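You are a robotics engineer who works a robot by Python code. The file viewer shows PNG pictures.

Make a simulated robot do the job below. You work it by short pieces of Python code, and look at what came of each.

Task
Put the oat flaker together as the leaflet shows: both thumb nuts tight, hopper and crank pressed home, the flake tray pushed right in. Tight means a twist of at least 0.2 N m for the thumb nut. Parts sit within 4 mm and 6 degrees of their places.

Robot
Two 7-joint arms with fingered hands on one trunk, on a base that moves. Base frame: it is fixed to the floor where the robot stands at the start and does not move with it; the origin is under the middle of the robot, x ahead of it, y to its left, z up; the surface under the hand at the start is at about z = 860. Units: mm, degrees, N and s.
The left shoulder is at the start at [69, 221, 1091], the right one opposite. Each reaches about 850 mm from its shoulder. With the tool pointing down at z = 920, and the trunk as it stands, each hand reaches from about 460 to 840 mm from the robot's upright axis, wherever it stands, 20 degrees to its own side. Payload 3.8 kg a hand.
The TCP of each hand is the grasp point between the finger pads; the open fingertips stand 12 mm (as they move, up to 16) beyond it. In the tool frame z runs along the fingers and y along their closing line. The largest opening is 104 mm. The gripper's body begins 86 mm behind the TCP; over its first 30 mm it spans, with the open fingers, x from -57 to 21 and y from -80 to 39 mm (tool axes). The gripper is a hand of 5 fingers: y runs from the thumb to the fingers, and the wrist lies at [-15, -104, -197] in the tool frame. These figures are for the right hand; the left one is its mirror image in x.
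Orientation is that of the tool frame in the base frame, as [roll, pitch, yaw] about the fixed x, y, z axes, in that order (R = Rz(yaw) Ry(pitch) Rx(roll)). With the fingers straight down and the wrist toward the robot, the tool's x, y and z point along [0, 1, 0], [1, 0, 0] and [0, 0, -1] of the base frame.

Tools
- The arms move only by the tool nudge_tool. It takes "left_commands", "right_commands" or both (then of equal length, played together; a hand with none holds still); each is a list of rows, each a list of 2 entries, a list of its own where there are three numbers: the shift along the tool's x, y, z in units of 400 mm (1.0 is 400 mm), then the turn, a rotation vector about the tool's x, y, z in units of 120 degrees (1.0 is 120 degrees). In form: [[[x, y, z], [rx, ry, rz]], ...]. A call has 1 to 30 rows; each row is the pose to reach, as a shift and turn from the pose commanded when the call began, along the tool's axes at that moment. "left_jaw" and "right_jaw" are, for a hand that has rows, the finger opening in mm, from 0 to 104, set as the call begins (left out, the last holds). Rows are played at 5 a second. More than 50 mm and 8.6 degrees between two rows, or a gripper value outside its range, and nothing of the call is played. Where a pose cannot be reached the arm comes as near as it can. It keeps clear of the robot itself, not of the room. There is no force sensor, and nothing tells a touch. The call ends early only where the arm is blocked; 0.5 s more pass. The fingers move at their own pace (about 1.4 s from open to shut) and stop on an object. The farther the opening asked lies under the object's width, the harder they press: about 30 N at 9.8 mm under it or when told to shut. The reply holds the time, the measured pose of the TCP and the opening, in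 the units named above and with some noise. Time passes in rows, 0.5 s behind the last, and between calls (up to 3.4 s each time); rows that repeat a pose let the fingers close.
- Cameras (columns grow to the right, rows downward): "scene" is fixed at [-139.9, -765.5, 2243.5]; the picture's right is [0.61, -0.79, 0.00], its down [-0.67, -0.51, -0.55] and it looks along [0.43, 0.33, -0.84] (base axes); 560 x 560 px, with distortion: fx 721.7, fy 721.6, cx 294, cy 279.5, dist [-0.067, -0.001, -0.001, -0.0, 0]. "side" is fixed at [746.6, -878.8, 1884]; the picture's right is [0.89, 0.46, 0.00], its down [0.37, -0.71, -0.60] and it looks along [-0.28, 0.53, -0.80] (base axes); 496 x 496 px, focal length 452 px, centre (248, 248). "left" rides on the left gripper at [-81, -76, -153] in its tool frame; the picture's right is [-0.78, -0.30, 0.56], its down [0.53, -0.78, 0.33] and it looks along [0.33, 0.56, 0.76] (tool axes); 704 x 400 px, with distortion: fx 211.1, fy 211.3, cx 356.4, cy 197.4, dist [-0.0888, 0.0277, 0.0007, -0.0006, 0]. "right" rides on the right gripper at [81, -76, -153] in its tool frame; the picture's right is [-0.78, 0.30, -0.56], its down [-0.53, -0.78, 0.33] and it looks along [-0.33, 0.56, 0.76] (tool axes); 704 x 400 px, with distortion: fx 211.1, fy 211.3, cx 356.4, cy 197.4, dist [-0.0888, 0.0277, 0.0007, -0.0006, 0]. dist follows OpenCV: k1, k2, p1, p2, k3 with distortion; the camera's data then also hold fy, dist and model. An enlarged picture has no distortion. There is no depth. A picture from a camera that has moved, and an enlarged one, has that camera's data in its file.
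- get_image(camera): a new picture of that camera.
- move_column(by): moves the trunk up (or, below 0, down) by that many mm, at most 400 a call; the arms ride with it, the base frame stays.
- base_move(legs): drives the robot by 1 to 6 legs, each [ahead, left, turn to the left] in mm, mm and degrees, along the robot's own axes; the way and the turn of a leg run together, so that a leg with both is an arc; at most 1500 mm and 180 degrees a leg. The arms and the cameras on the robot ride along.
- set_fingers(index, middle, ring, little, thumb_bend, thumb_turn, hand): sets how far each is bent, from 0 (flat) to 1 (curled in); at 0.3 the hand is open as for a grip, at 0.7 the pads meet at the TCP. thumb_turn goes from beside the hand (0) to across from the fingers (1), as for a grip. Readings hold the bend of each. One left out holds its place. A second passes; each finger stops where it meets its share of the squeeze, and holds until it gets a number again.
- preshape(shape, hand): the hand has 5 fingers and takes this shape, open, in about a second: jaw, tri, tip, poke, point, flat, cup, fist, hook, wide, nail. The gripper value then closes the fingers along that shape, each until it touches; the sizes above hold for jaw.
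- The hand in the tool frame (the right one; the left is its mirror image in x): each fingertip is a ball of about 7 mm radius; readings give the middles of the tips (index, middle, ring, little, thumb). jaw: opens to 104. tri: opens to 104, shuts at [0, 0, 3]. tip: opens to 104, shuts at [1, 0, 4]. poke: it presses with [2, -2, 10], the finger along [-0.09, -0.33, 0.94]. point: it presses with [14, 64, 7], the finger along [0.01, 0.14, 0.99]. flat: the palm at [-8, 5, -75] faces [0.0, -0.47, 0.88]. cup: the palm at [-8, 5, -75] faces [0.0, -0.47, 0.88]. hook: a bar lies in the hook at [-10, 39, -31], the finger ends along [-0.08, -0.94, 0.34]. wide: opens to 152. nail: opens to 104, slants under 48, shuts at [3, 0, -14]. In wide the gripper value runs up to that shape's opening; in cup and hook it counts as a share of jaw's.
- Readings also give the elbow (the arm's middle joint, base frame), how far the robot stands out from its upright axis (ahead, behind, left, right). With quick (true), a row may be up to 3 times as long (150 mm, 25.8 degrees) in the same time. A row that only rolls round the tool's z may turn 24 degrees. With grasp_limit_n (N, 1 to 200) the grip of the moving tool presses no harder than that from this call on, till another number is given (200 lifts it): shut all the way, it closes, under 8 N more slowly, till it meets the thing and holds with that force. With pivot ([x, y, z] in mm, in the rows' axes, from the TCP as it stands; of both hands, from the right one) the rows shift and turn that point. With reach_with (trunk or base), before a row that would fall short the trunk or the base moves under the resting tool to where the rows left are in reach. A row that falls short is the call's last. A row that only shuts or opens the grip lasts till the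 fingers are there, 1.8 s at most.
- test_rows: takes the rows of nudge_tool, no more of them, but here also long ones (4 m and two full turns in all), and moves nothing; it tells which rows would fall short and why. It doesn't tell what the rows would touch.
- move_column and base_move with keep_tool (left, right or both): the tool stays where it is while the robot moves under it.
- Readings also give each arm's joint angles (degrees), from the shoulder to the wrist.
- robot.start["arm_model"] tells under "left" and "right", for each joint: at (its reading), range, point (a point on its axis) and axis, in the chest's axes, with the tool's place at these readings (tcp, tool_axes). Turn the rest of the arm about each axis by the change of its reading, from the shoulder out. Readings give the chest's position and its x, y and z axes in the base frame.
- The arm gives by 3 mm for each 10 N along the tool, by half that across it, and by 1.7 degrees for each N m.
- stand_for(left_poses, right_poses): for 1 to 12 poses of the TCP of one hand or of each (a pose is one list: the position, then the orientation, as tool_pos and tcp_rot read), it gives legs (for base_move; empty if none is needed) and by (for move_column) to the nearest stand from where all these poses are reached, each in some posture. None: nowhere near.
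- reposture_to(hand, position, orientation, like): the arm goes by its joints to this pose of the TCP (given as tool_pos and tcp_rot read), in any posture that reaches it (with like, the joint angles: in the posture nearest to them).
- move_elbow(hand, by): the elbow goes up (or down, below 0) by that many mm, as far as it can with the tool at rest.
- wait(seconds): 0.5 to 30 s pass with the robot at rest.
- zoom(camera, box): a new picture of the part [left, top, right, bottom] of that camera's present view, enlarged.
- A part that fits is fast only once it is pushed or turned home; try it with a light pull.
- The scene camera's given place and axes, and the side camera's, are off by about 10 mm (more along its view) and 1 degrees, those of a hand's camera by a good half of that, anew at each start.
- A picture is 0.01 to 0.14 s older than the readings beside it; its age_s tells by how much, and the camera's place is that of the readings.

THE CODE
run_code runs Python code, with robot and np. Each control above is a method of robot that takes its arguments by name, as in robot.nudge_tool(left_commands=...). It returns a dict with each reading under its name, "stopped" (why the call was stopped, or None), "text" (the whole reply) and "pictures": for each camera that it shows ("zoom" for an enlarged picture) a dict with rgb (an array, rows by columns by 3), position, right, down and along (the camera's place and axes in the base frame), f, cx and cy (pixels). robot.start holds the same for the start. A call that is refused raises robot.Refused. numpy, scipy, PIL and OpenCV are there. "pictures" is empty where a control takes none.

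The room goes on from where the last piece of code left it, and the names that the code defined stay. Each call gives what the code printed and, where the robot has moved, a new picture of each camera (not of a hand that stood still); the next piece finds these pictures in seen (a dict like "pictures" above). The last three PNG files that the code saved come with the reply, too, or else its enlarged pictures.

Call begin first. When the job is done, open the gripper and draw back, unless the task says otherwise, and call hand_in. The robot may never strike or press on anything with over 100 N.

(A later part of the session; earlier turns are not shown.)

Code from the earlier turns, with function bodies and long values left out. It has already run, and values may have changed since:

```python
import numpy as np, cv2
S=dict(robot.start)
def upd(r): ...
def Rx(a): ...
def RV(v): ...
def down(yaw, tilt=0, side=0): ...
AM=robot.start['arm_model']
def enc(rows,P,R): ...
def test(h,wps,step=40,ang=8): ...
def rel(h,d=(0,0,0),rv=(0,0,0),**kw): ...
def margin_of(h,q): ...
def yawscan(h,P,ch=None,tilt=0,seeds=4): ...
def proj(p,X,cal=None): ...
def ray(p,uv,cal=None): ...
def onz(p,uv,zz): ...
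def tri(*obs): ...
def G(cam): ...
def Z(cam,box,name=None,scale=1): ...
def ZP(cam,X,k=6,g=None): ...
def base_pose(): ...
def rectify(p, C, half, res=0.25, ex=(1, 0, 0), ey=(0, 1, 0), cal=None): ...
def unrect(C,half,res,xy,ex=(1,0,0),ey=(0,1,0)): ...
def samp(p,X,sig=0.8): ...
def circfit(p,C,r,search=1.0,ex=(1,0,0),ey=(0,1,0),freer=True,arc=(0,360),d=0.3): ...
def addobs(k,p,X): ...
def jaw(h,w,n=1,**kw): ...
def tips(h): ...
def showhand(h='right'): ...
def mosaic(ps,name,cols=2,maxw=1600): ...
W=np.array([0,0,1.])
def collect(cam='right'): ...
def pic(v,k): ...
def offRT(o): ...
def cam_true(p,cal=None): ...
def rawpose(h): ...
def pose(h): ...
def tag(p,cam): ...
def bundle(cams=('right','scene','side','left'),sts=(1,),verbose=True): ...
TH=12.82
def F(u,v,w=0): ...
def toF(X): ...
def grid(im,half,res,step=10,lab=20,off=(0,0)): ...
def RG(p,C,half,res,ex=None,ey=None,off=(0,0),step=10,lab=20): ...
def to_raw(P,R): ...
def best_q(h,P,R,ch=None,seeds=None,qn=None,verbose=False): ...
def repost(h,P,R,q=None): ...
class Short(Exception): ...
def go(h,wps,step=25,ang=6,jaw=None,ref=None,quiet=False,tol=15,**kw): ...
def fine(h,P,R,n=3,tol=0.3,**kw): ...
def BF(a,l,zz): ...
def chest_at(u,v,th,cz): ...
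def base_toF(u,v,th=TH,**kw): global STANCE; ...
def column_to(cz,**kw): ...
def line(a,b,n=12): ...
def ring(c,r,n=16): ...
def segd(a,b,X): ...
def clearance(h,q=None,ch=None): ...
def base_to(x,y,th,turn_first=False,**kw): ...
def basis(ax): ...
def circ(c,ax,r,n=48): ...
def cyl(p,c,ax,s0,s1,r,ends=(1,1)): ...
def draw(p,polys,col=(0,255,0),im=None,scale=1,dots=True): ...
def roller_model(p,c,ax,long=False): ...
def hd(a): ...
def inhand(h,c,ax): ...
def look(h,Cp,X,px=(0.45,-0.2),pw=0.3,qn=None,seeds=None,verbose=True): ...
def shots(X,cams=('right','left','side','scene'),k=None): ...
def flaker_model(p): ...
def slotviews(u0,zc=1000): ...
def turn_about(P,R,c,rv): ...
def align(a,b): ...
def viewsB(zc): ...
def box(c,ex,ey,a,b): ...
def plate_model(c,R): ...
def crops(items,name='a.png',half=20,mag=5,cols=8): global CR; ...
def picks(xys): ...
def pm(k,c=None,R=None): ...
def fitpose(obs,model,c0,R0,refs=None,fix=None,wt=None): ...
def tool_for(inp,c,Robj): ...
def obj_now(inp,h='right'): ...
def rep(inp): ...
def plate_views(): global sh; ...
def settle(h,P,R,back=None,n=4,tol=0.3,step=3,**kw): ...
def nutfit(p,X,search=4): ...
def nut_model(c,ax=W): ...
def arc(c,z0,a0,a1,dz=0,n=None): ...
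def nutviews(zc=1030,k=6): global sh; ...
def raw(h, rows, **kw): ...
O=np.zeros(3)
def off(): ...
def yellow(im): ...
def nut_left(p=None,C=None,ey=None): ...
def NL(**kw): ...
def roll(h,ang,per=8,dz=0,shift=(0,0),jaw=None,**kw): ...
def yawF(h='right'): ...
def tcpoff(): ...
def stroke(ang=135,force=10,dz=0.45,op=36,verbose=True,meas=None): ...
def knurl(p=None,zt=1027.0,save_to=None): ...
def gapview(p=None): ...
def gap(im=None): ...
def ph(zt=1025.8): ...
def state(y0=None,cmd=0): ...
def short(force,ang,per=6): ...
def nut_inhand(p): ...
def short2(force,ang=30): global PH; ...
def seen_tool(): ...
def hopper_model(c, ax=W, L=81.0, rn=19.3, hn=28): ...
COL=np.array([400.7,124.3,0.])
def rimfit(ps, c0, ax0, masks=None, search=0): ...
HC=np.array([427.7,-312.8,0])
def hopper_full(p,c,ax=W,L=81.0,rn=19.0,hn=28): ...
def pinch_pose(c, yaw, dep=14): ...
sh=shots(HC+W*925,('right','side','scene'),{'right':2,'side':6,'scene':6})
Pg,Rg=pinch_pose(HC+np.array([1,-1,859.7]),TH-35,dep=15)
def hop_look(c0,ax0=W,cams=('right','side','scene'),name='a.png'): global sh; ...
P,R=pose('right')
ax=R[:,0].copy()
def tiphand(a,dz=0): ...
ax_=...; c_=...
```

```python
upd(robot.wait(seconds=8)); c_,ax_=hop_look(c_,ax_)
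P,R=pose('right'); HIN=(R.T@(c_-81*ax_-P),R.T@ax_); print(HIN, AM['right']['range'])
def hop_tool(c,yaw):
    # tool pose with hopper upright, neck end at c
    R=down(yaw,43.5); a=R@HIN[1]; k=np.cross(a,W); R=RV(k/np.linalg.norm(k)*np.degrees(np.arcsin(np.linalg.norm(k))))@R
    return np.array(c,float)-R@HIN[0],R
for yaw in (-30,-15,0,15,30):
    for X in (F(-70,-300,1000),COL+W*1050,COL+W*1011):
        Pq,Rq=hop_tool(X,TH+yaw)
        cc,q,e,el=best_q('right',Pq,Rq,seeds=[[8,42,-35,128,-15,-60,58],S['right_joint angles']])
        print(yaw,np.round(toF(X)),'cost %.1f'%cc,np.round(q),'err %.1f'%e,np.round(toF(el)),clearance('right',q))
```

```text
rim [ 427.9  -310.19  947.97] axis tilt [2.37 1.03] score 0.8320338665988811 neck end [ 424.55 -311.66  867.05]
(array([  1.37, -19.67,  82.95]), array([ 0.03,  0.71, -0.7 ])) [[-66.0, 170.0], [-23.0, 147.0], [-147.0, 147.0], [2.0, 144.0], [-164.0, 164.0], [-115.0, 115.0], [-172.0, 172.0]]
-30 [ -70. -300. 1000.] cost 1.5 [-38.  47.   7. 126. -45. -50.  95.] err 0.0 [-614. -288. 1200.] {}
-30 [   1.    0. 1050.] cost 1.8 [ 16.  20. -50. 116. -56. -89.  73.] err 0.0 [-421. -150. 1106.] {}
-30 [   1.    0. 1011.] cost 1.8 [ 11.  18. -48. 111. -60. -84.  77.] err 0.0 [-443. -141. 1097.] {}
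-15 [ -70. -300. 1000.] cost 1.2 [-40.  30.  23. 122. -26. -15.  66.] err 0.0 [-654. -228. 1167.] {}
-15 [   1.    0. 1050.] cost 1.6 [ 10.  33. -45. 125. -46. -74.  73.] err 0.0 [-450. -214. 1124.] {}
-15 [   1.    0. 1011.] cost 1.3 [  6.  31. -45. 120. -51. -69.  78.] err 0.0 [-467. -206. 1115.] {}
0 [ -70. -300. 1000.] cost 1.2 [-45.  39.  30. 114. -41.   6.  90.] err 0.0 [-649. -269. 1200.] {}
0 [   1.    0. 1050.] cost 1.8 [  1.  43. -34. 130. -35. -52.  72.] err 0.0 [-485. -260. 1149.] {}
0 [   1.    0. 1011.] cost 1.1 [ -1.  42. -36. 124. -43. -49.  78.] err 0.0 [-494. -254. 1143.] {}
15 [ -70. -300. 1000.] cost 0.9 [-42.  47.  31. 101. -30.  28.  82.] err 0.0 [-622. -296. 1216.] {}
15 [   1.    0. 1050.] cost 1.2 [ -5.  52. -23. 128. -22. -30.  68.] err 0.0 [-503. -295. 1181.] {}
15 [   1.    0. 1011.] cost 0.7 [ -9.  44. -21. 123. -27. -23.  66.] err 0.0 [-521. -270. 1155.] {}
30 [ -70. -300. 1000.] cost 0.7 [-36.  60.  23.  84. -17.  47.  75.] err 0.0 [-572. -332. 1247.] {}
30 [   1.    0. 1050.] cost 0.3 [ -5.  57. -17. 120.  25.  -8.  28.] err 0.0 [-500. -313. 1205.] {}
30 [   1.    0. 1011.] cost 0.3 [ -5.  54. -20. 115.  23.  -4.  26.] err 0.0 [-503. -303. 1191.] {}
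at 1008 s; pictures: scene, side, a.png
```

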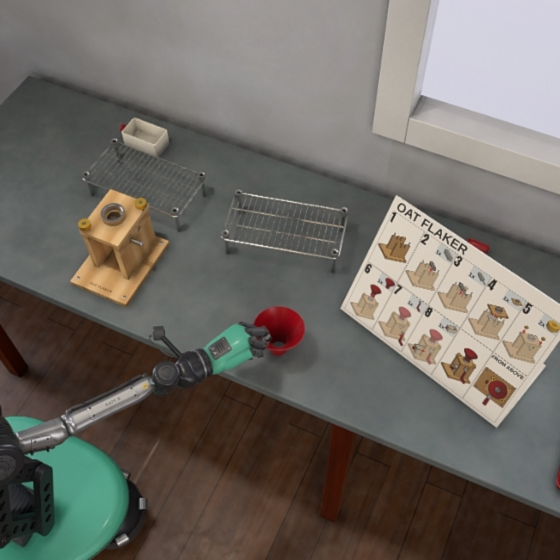

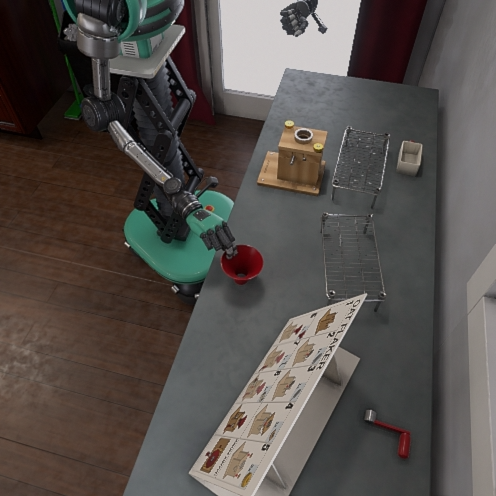

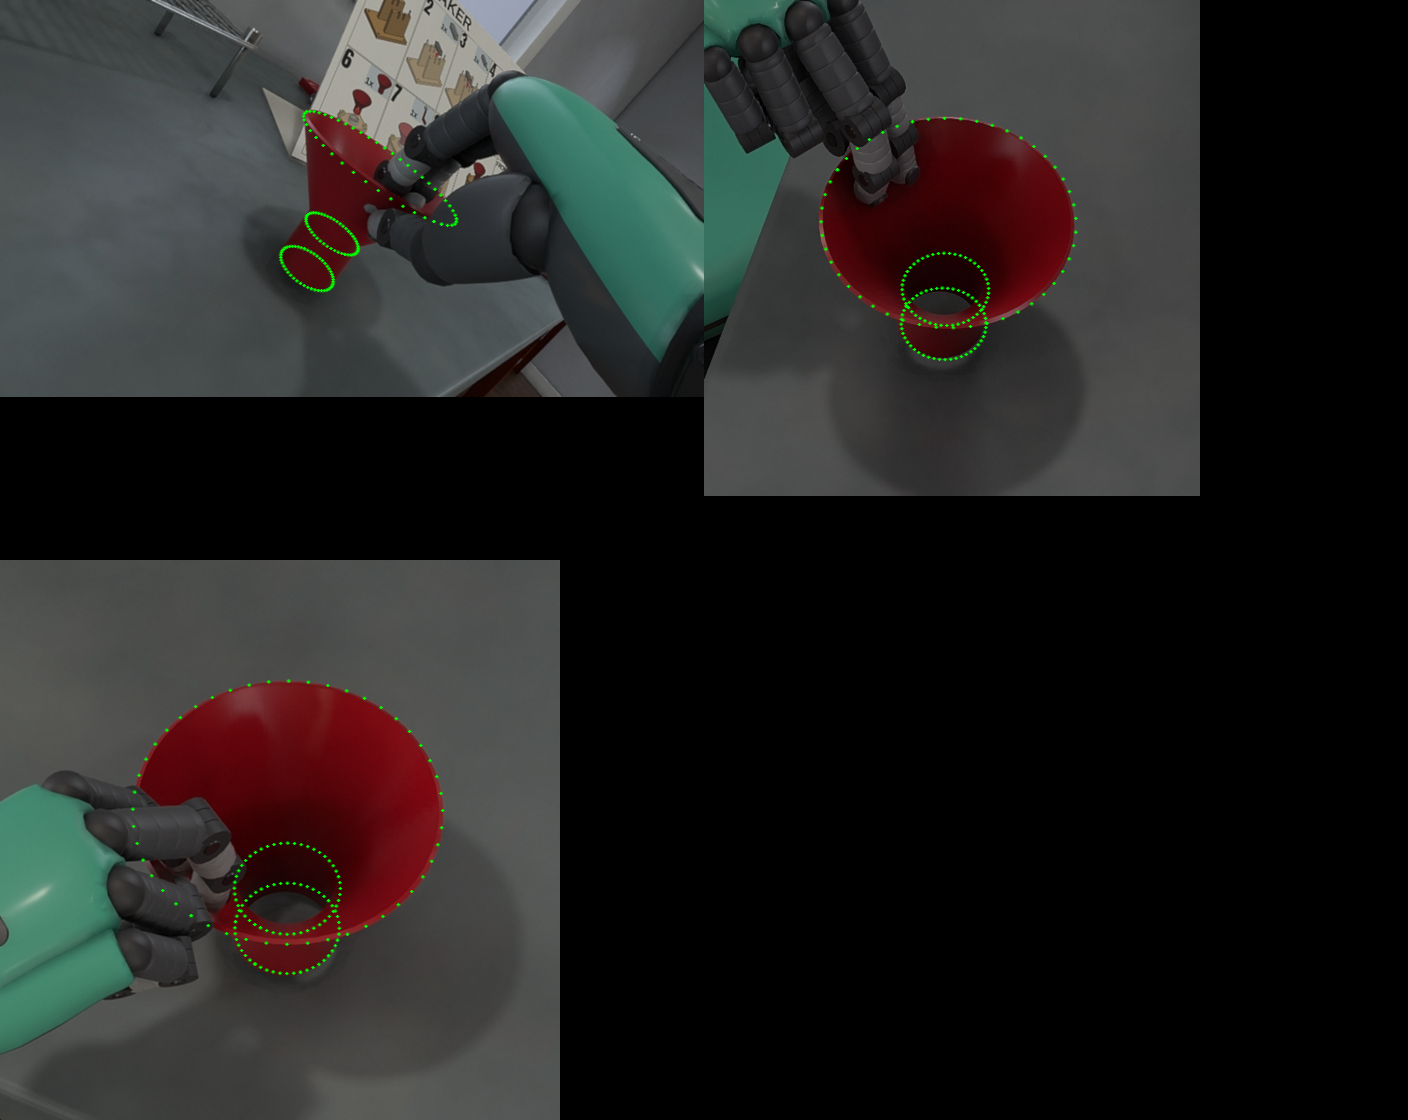

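```python
wps=[hop_tool(np.array([424.5,-311.6,900]),TH-35),hop_tool(F(-45,-300,985),TH-32),hop_tool(F(-10,-130,1055),TH-24),hop_tool(COL+W*1055,TH-15)]
print(test('right',wps))
go('right',wps[0],step=6,ang=2)
go('right',wps[1:3],step=13,ang=3)
c0,a0=inhand('right',*HIN); c_,ax_=hop_look(c0+81*a0,a0,name='b.png')
P,R=pose('right'); HIN2=(R.T@(c_-81*ax_-P),R.T@ax_); print(HIN2, tips('right')[[0,1,4]])
```

```text
every row is in reach
right fingertips at the last pose, as now bent (base frame): [[362.0, 131.0, 1129.0], [362.0, 113.0, 1129.0], [305.0, 97.0, 1169.0], [300.0, 86.0, 1171.0], [353.0, 123.0, 1123.0]]
right at [ 382.46 -296.52  971.66] err [ 1.11  1.37 -0.58] [-0.02 -0.2  -0.37] open 0.0 q [-18.  11.  29.  96. -58.  -8.  79.]
right at [ 371.67    0.41 1128.76] err [-2.41  0.08  1.52] [-0.06 -0.08  0.13] open 0.0 q [-15.  13. -10. 131. -47. -50.  53.]
rim [ 417.96   -4.99 1137.98] axis tilt [0.93 0.39] score 0.8338479636189582 neck end [ 416.65   -5.54 1057.  ]
(array([  0.63, -19.34,  82.67]), array([ 0.04,  0.72, -0.69])) [[ 7.8  5.1  3.7]
 [-9.2  5.5  3.5]
 [ 0.  -5.2  2.9]]
at 1015 s; pictures: scene, right, side, b.png
```

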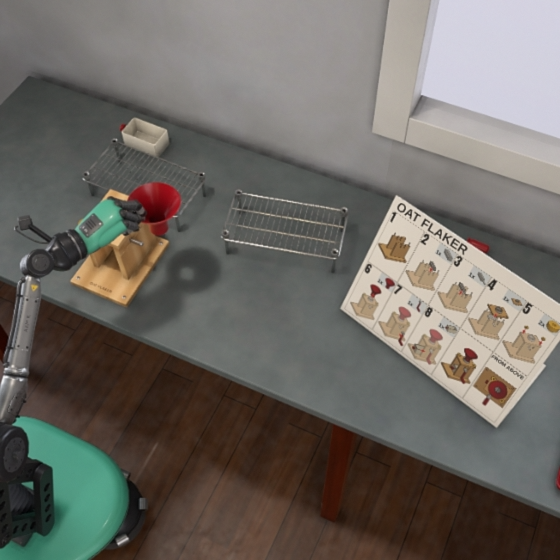

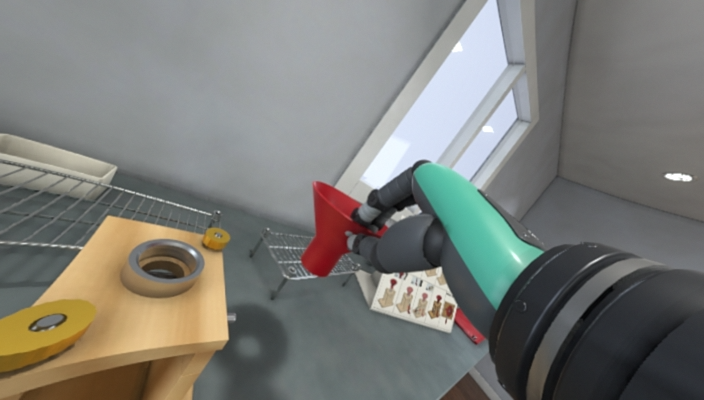

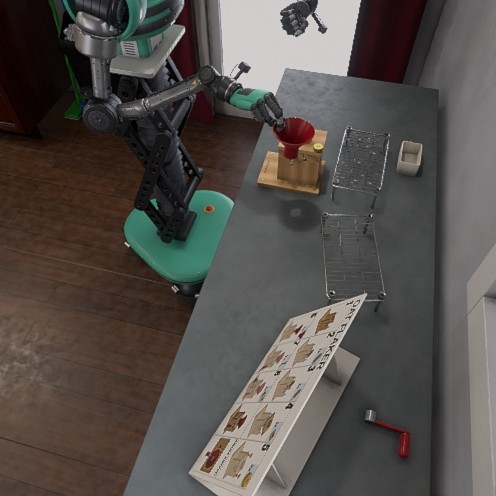

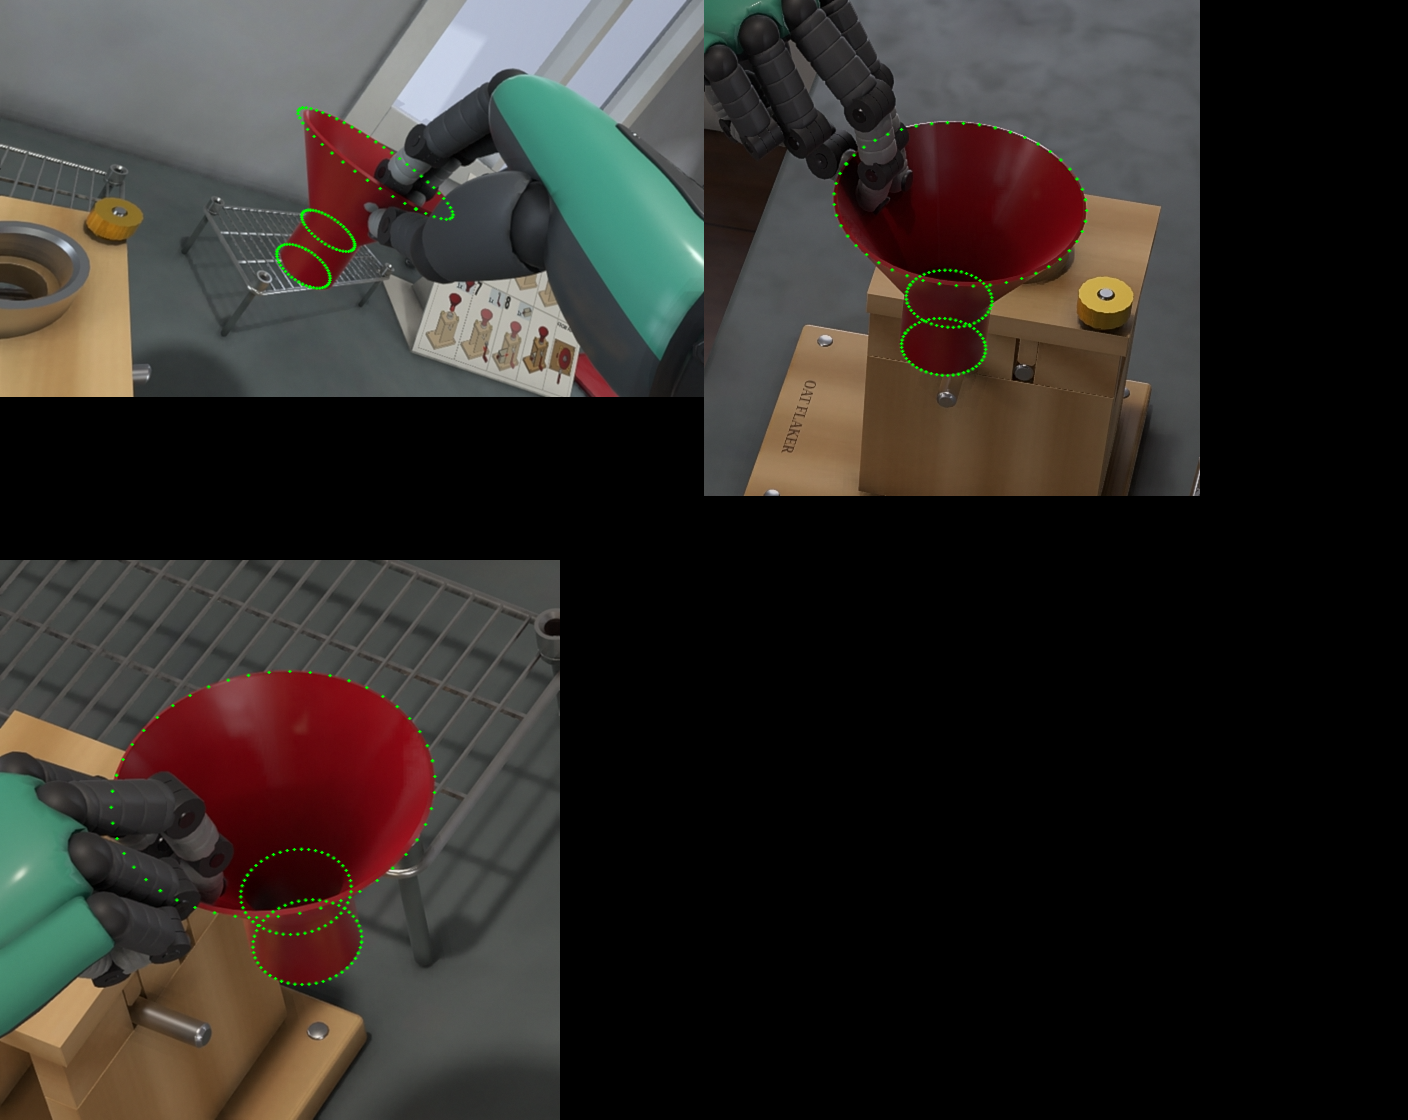

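```python
HIN=HIN2
go('right',[hop_tool(COL+W*1052,TH-15)],step=12,ang=3)
go('right',[hop_tool(COL+W*1034,TH-15)],step=5,ang=3)
c0,a0=inhand('right',*HIN); c_,ax_=hop_look(c0+81*a0,a0,cams=('right','left','side','scene'),name='b.png')
def neck_views(z,name='a.png'):
    X=COL+W*1030
    s2=shots(X,('right','left','side','scene'),{'right':4.5,'left':6,'side':6,'scene':6})
    ims=[]
    for k,p in s2.items():
        o,_=cam_true(p); d=X-o; d[2]=0; d/=np.linalg.norm(d); ey=np.cross(W,d)
        ims.append(RG(p,X,40,0.11,ex=W,ey=ey,step=5,lab=10)); print(k,'left dir',np.round(ey,2))
    mosaic(ims,name,2); return s2
s2=neck_views(1034)
```

```text
right at [ 355.02  122.84 1122.46] err [ 0.75  0.25 -0.6 ] [0.05 0.14 0.11] open 0.0 q [ -7.  13. -28. 125. -55. -55.  59.]
right at [ 354.72  122.94 1104.66] err [ 0.45  0.35 -0.4 ] [0.04 0.04 0.11] open 0.0 q [ -8.  13. -28. 123. -57. -53.  62.]
rim [ 400.53  123.41 1114.59] axis tilt [ 0.37 -0.28] score 0.8962998535648641 neck end [ 400.    123.81 1033.59]
right left dir [ 0.39  0.92 -0.  ]
left left dir [ 0.96  0.29 -0.  ]
side left dir [-0.94 -0.33  0.  ]
scene left dir [-0.85  0.52  0.  ]
at 1019 s; pictures: scene, right, side, b.png, a.png
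```

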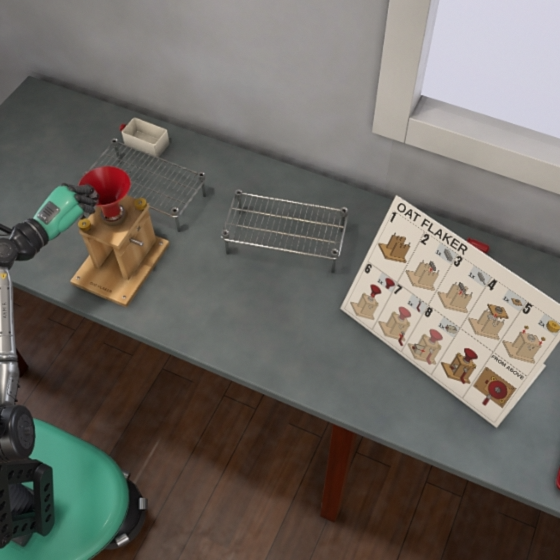

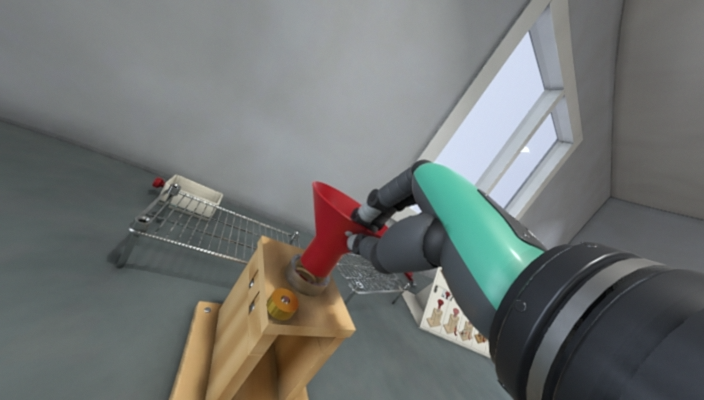

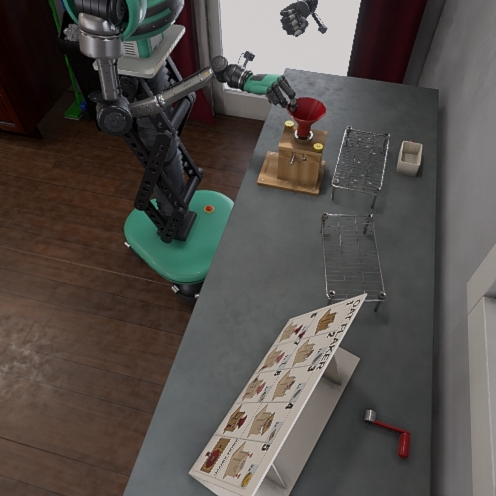

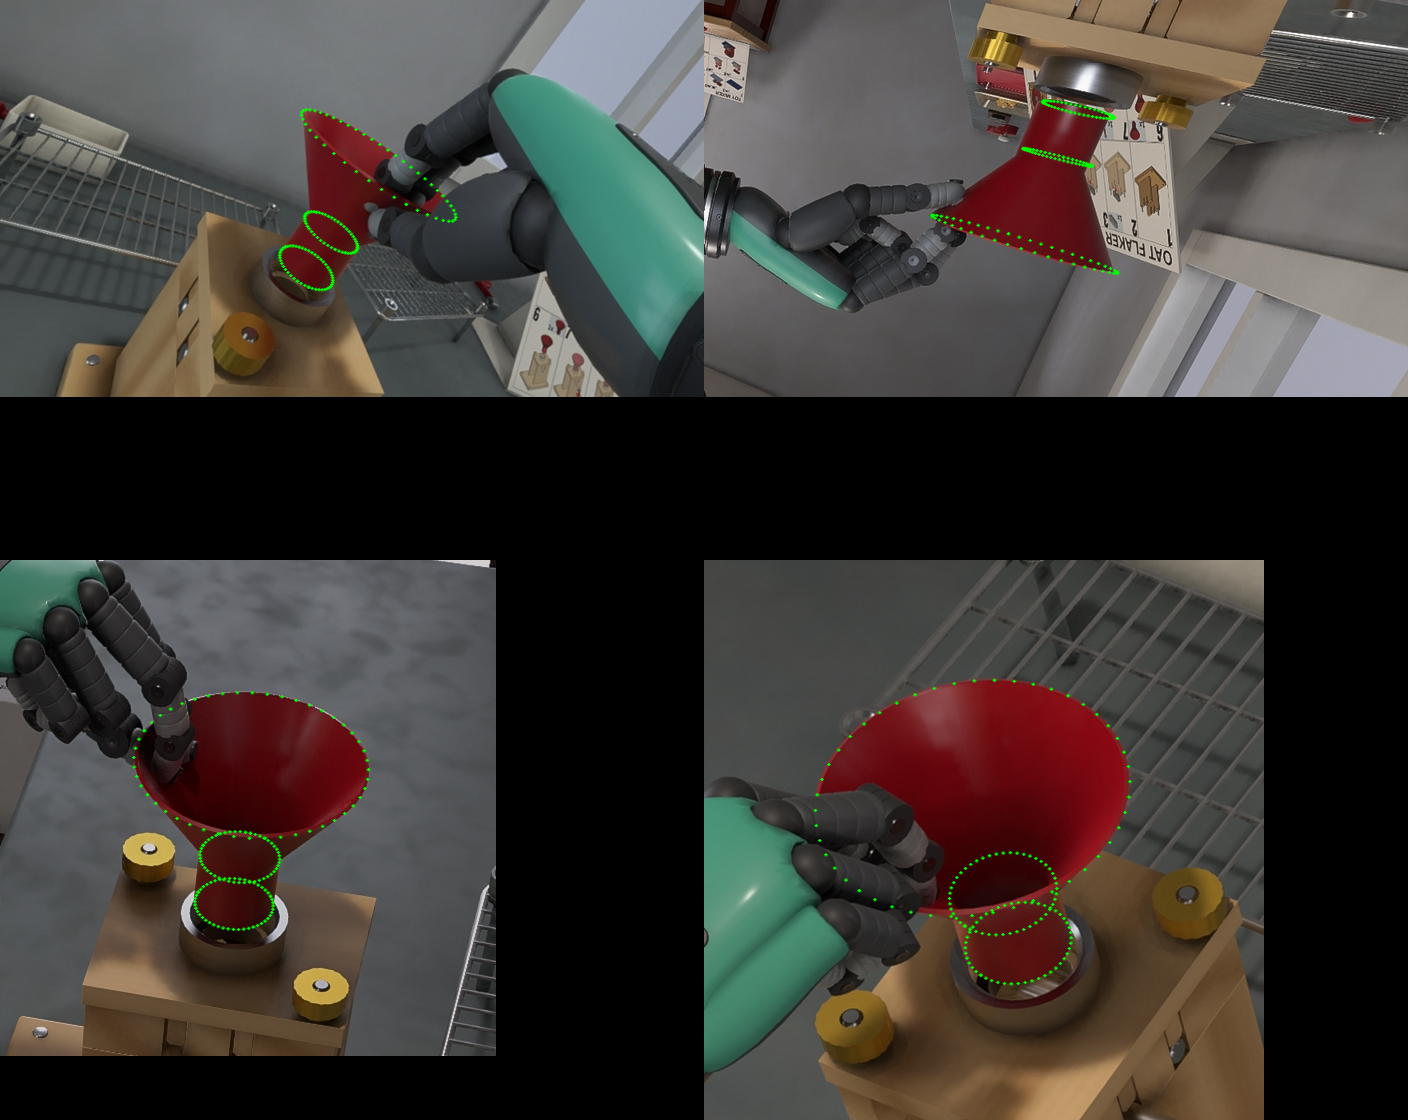

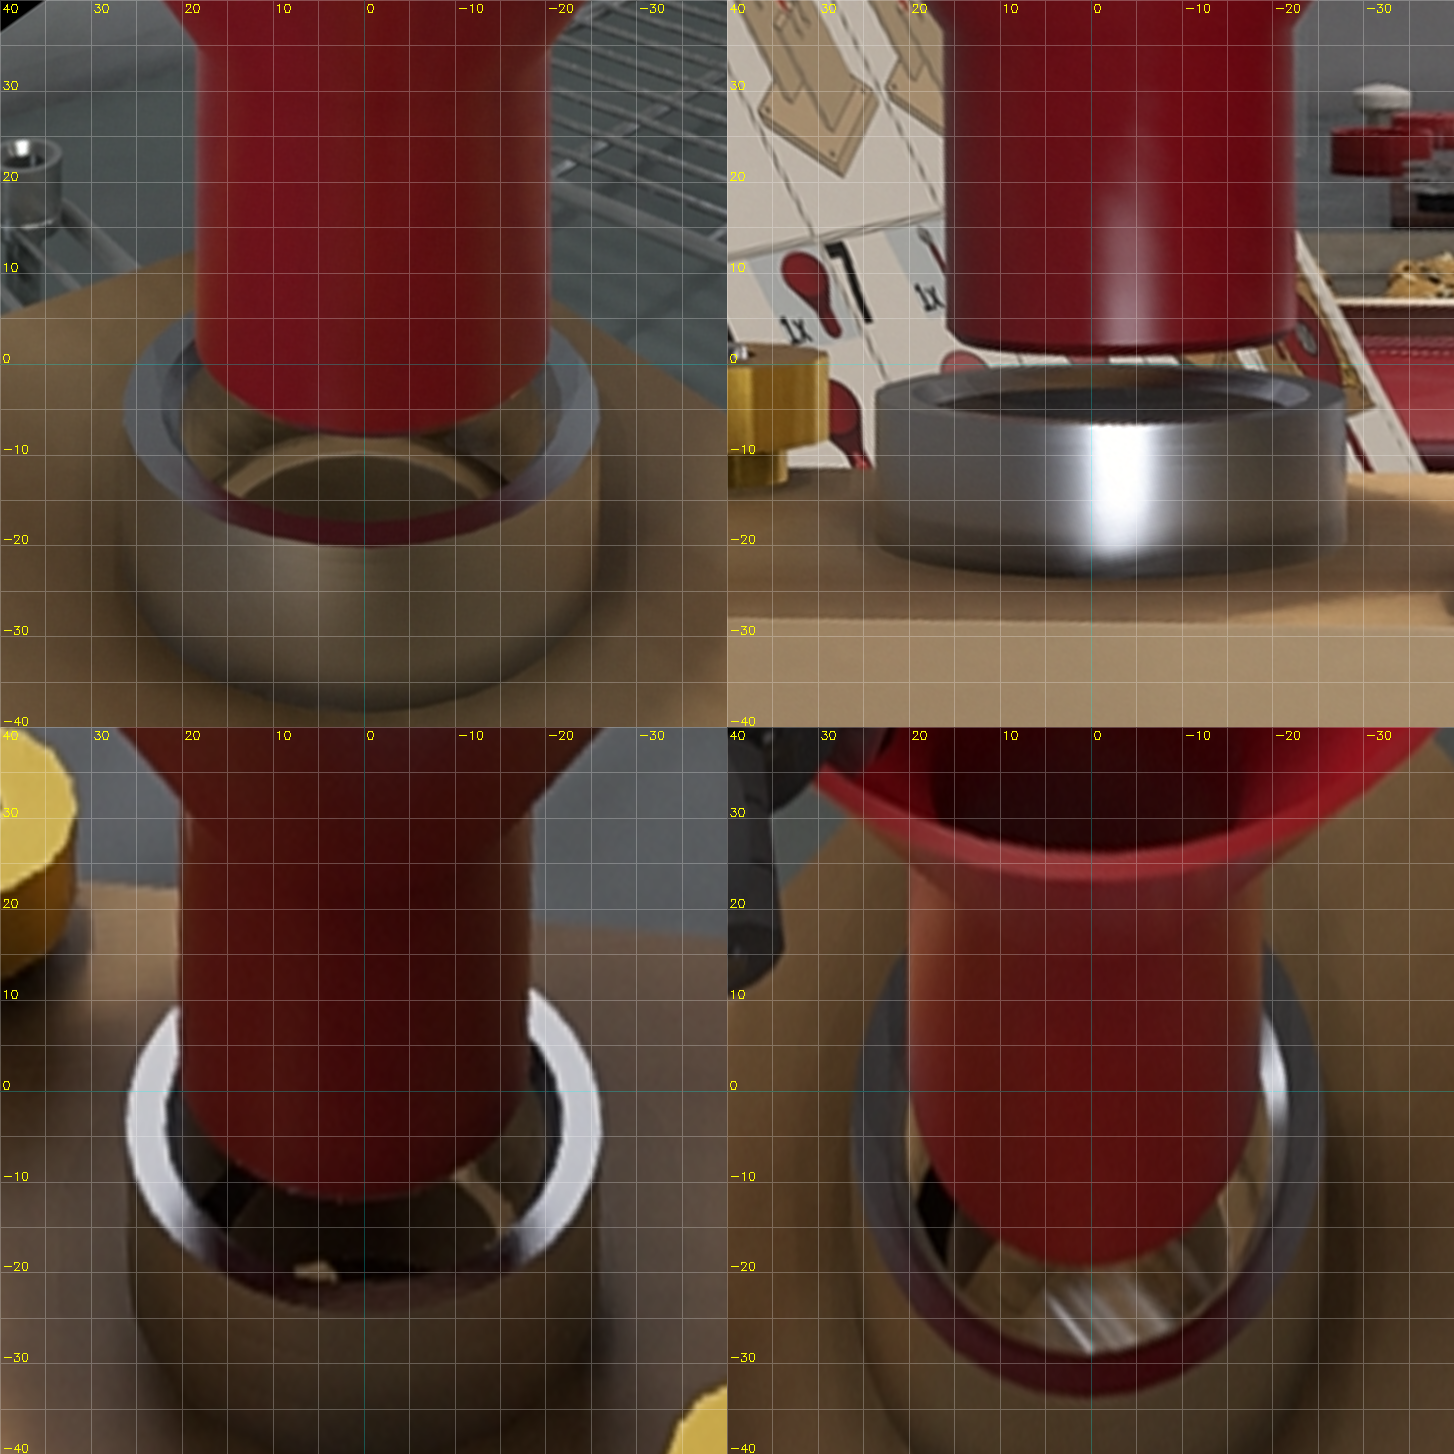

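```python
d=np.array([0.8,1.0,0])
raw('right',[(d,O)]+[(d-W*k,O) for k in np.arange(1.5,14.1,1.5)]); print(pose('right')[0],tips('right')[[0,1,4]])
c0,a0=inhand('right',*HIN); c_,ax_=hop_look(c0+81*a0,a0,cams=('right','left','side','scene'),name='b.png'); print('expected',c0)
```

```text
[ 354.92  123.34 1091.06] [[ 7.8  5.1  3.7]
 [-9.2  5.5  3.5]
 [ 0.  -5.2  2.9]]
rim [ 401.39  123.97 1101.07] axis tilt [ 0.15 -0.09] score 0.8864342331467573 neck end [ 401.17  124.1  1020.07]
expected [ 401.18  125.2  1019.89]
at 1021 s; pictures: scene, right, side, b.png
```

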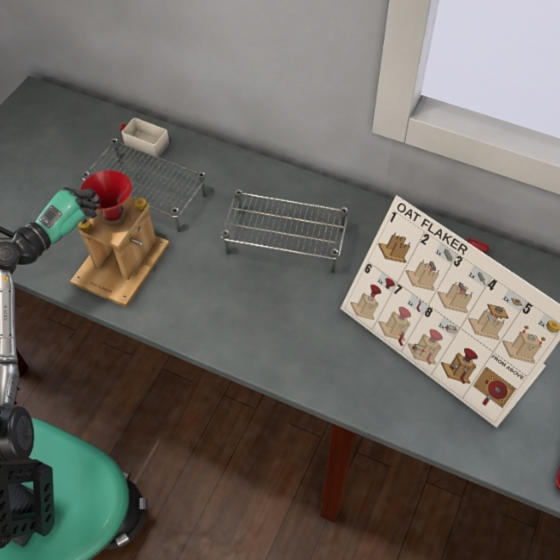

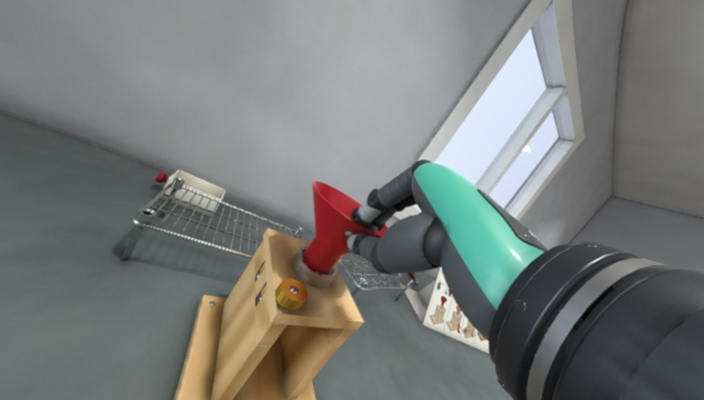

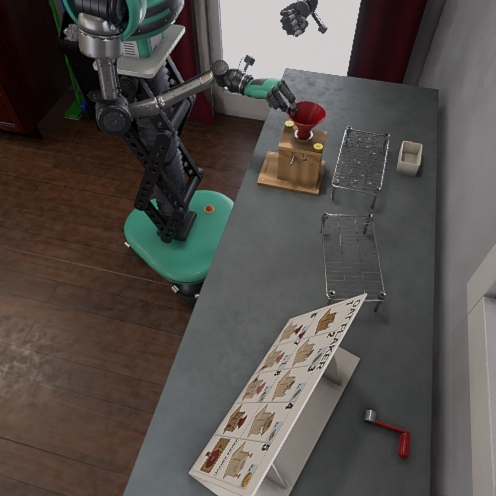

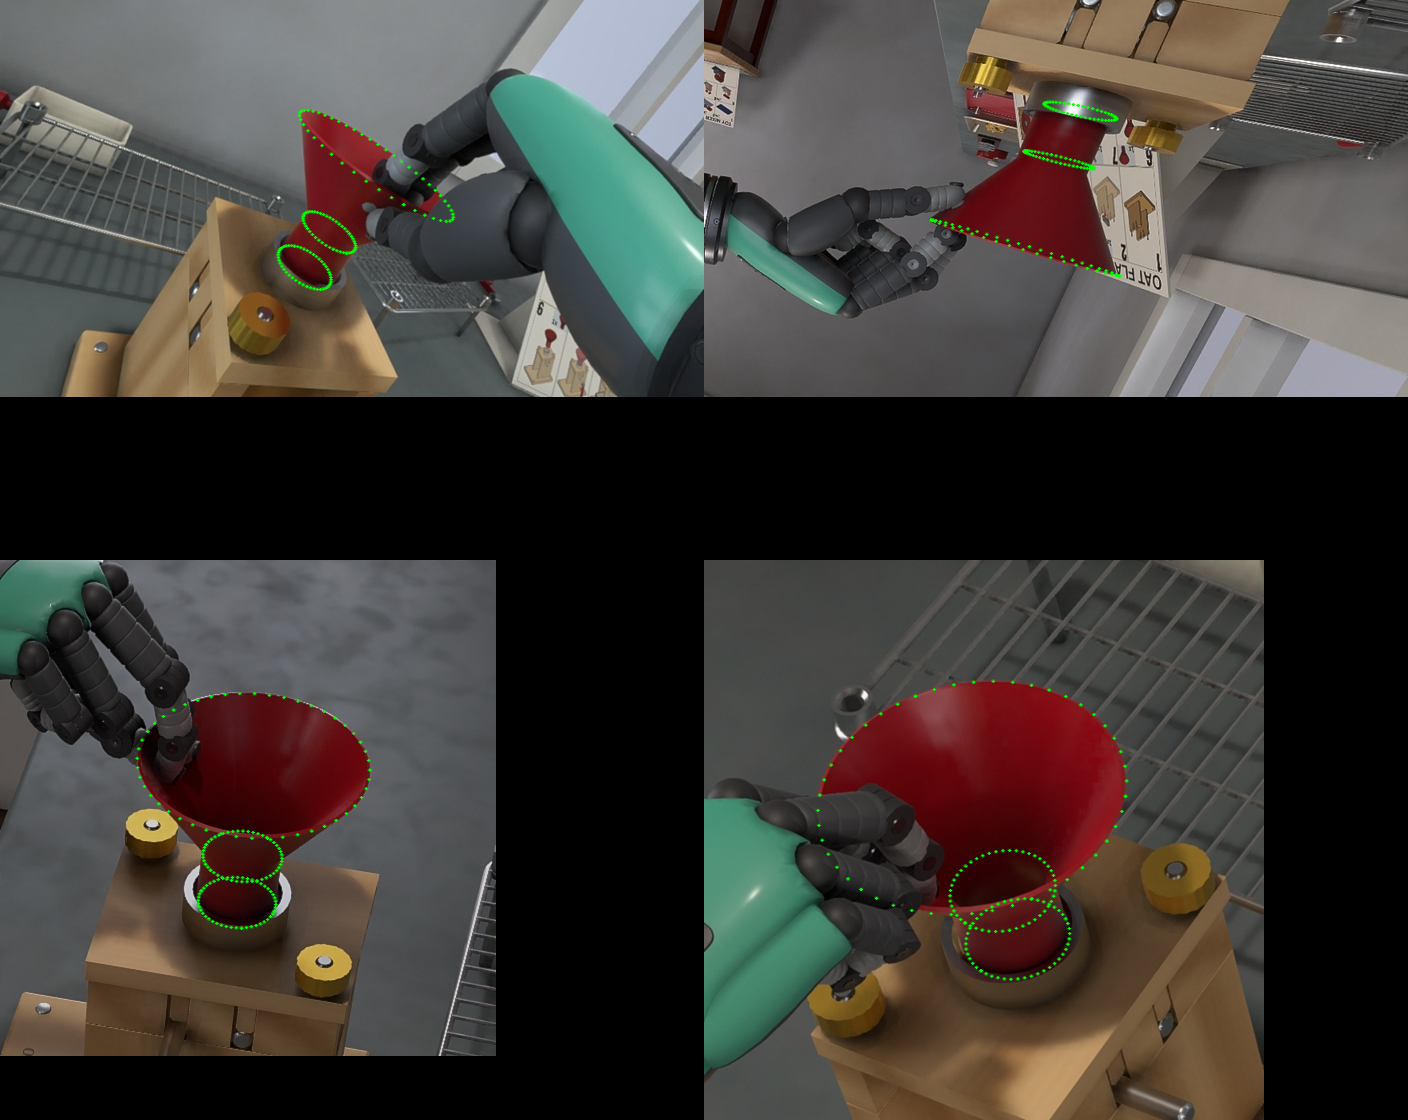

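```python
for i in range(3):
    raw('right',[(-W*k,O) for k in (1,2,3)]); print(pose('right')[0],tips('right')[[0,1,4]].tolist())
    c0,a0=inhand('right',*HIN); c_,ax_=hop_look(c_-W*2,ax_,cams=('right','left','side','scene'),name='b.png'); print('expected',c0)
    if (c_-81*ax_)[2]-c0[2]>1.8: break
```

```text
[ 356.32  124.44 1088.76] [[7.8, 5.1, 3.7], [-9.2, 5.5, 3.5], [0.0, -5.2, 2.9]]
rim [ 401.9   124.95 1098.84] axis tilt [ 0.43 -0.16] score 0.8529796562957495 neck end [ 401.3   125.18 1017.84]
expected [ 402.46  126.31 1017.51]
[ 355.92  123.04 1085.96] [[7.8, 5.1, 3.7], [-9.2, 5.5, 3.5], [0.0, -5.2, 2.9]]
rim [ 401.64  124.25 1095.59] axis tilt [0.4  0.02] score 0.8659391874303213 neck end [ 401.07  124.23 1014.59]
expected [ 402.05  124.78 1014.7 ]
[ 354.92  123.84 1082.76] [[7.8, 5.1, 3.7], [-8.9, 5.7, 2.6], [0.0, -5.2, 2.9]]
rim [ 400.74  124.34 1092.8 ] axis tilt [-0.34 -0.03] score 0.8845624898558176 neck end [ 401.22  124.38 1011.8 ]
expected [ 401.3   125.69 1011.67]
at 1025 s; pictures: scene, right, side, b.png
```

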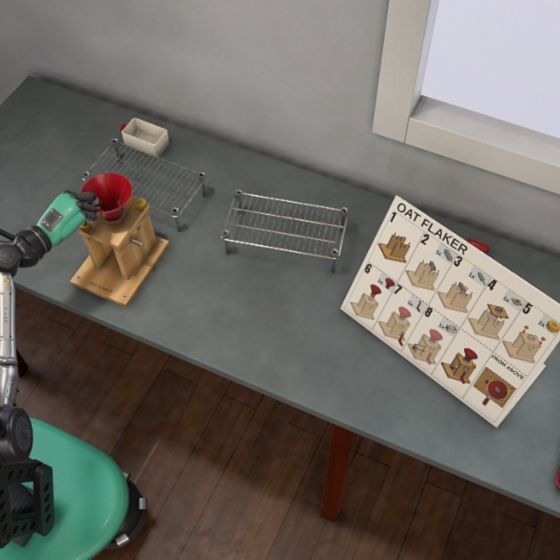

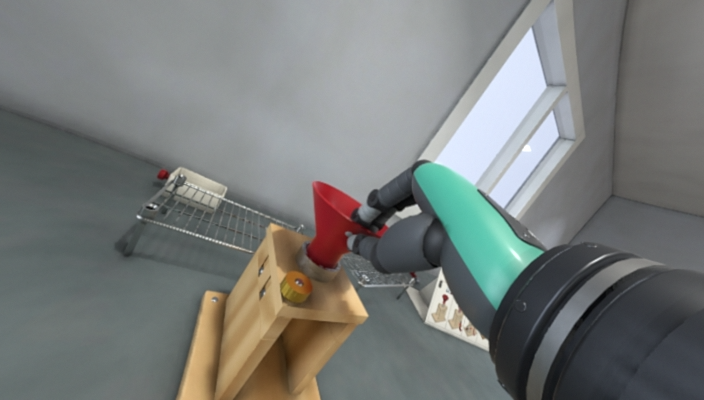

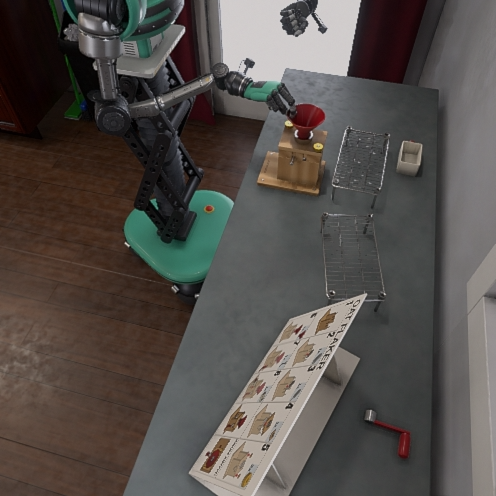

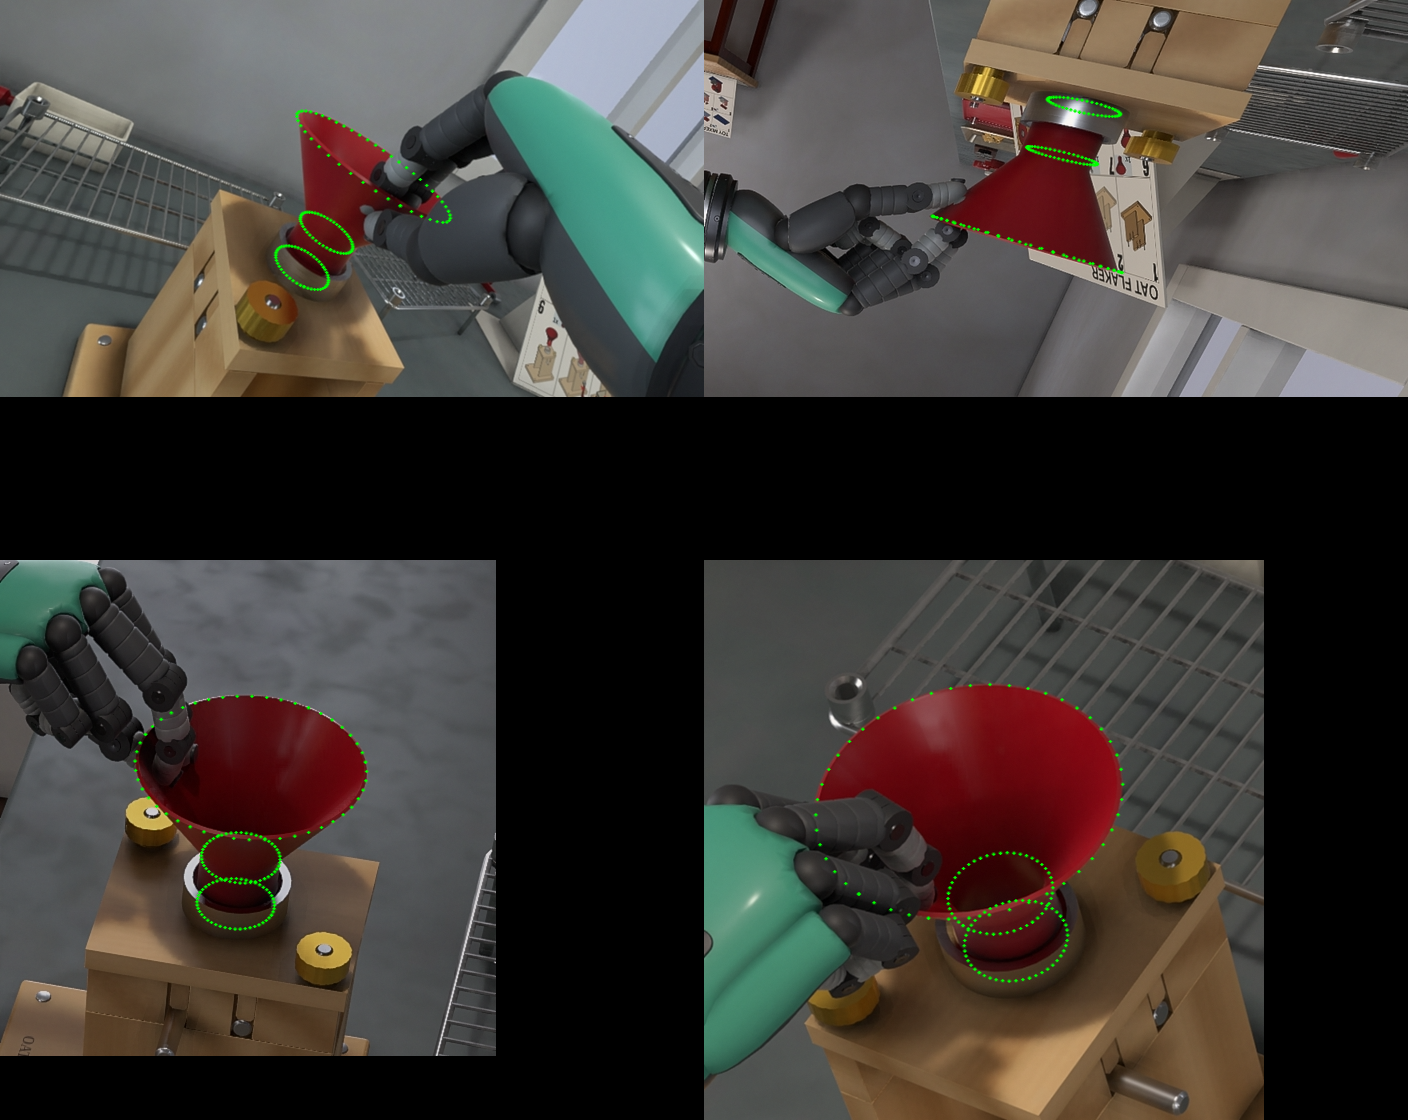

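```python
hz=0
def hstep(dz,n=3):
    global hz,c_,ax_
    raw('right',[(W*dz*k/n,O) for k in range(1,n+1)]+[(W*dz,O)]); hz+=dz
    print('cmd',hz,pose('right')[0],tips('right')[[0,1,4]].tolist())
    c_,ax_=hop_look(c_,ax_,cams=('left','side','scene'),name='b.png')
for i in range(3): hstep(-3)
```

```text
cmd -3 [ 354.62  123.84 1082.26] [[7.8, 5.1, 3.7], [-9.0, 6.9, 3.9], [0.0, -5.2, 2.9]]
rim [ 400.54  125.34 1092.  ] axis tilt [ 0.05 -0.16] score 0.7752176864410965 neck end [ 400.47  125.57 1011.  ]
cmd -6 [ 354.42  123.34 1083.06] [[7.8, 5.1, 3.7], [-9.7, 7.0, 4.4], [-0.3, -4.6, 1.5]]
rim [ 400.35  126.29 1091.2 ] axis tilt [-0.35 -0.17] score 0.7601920036552035 neck end [ 400.85  126.52 1010.2 ]
cmd -9 [ 354.32  123.34 1082.66] [[9.3, 5.9, 4.3], [-9.7, 7.0, 4.4], [-0.3, -4.6, 1.5]]
rim [ 400.43  126.22 1091.42] axis tilt [ 0.09 -0.19] score 0.7728502507598722 neck end [ 400.31  126.49 1010.42]
at 1027 s; pictures: scene, side, b.png
```

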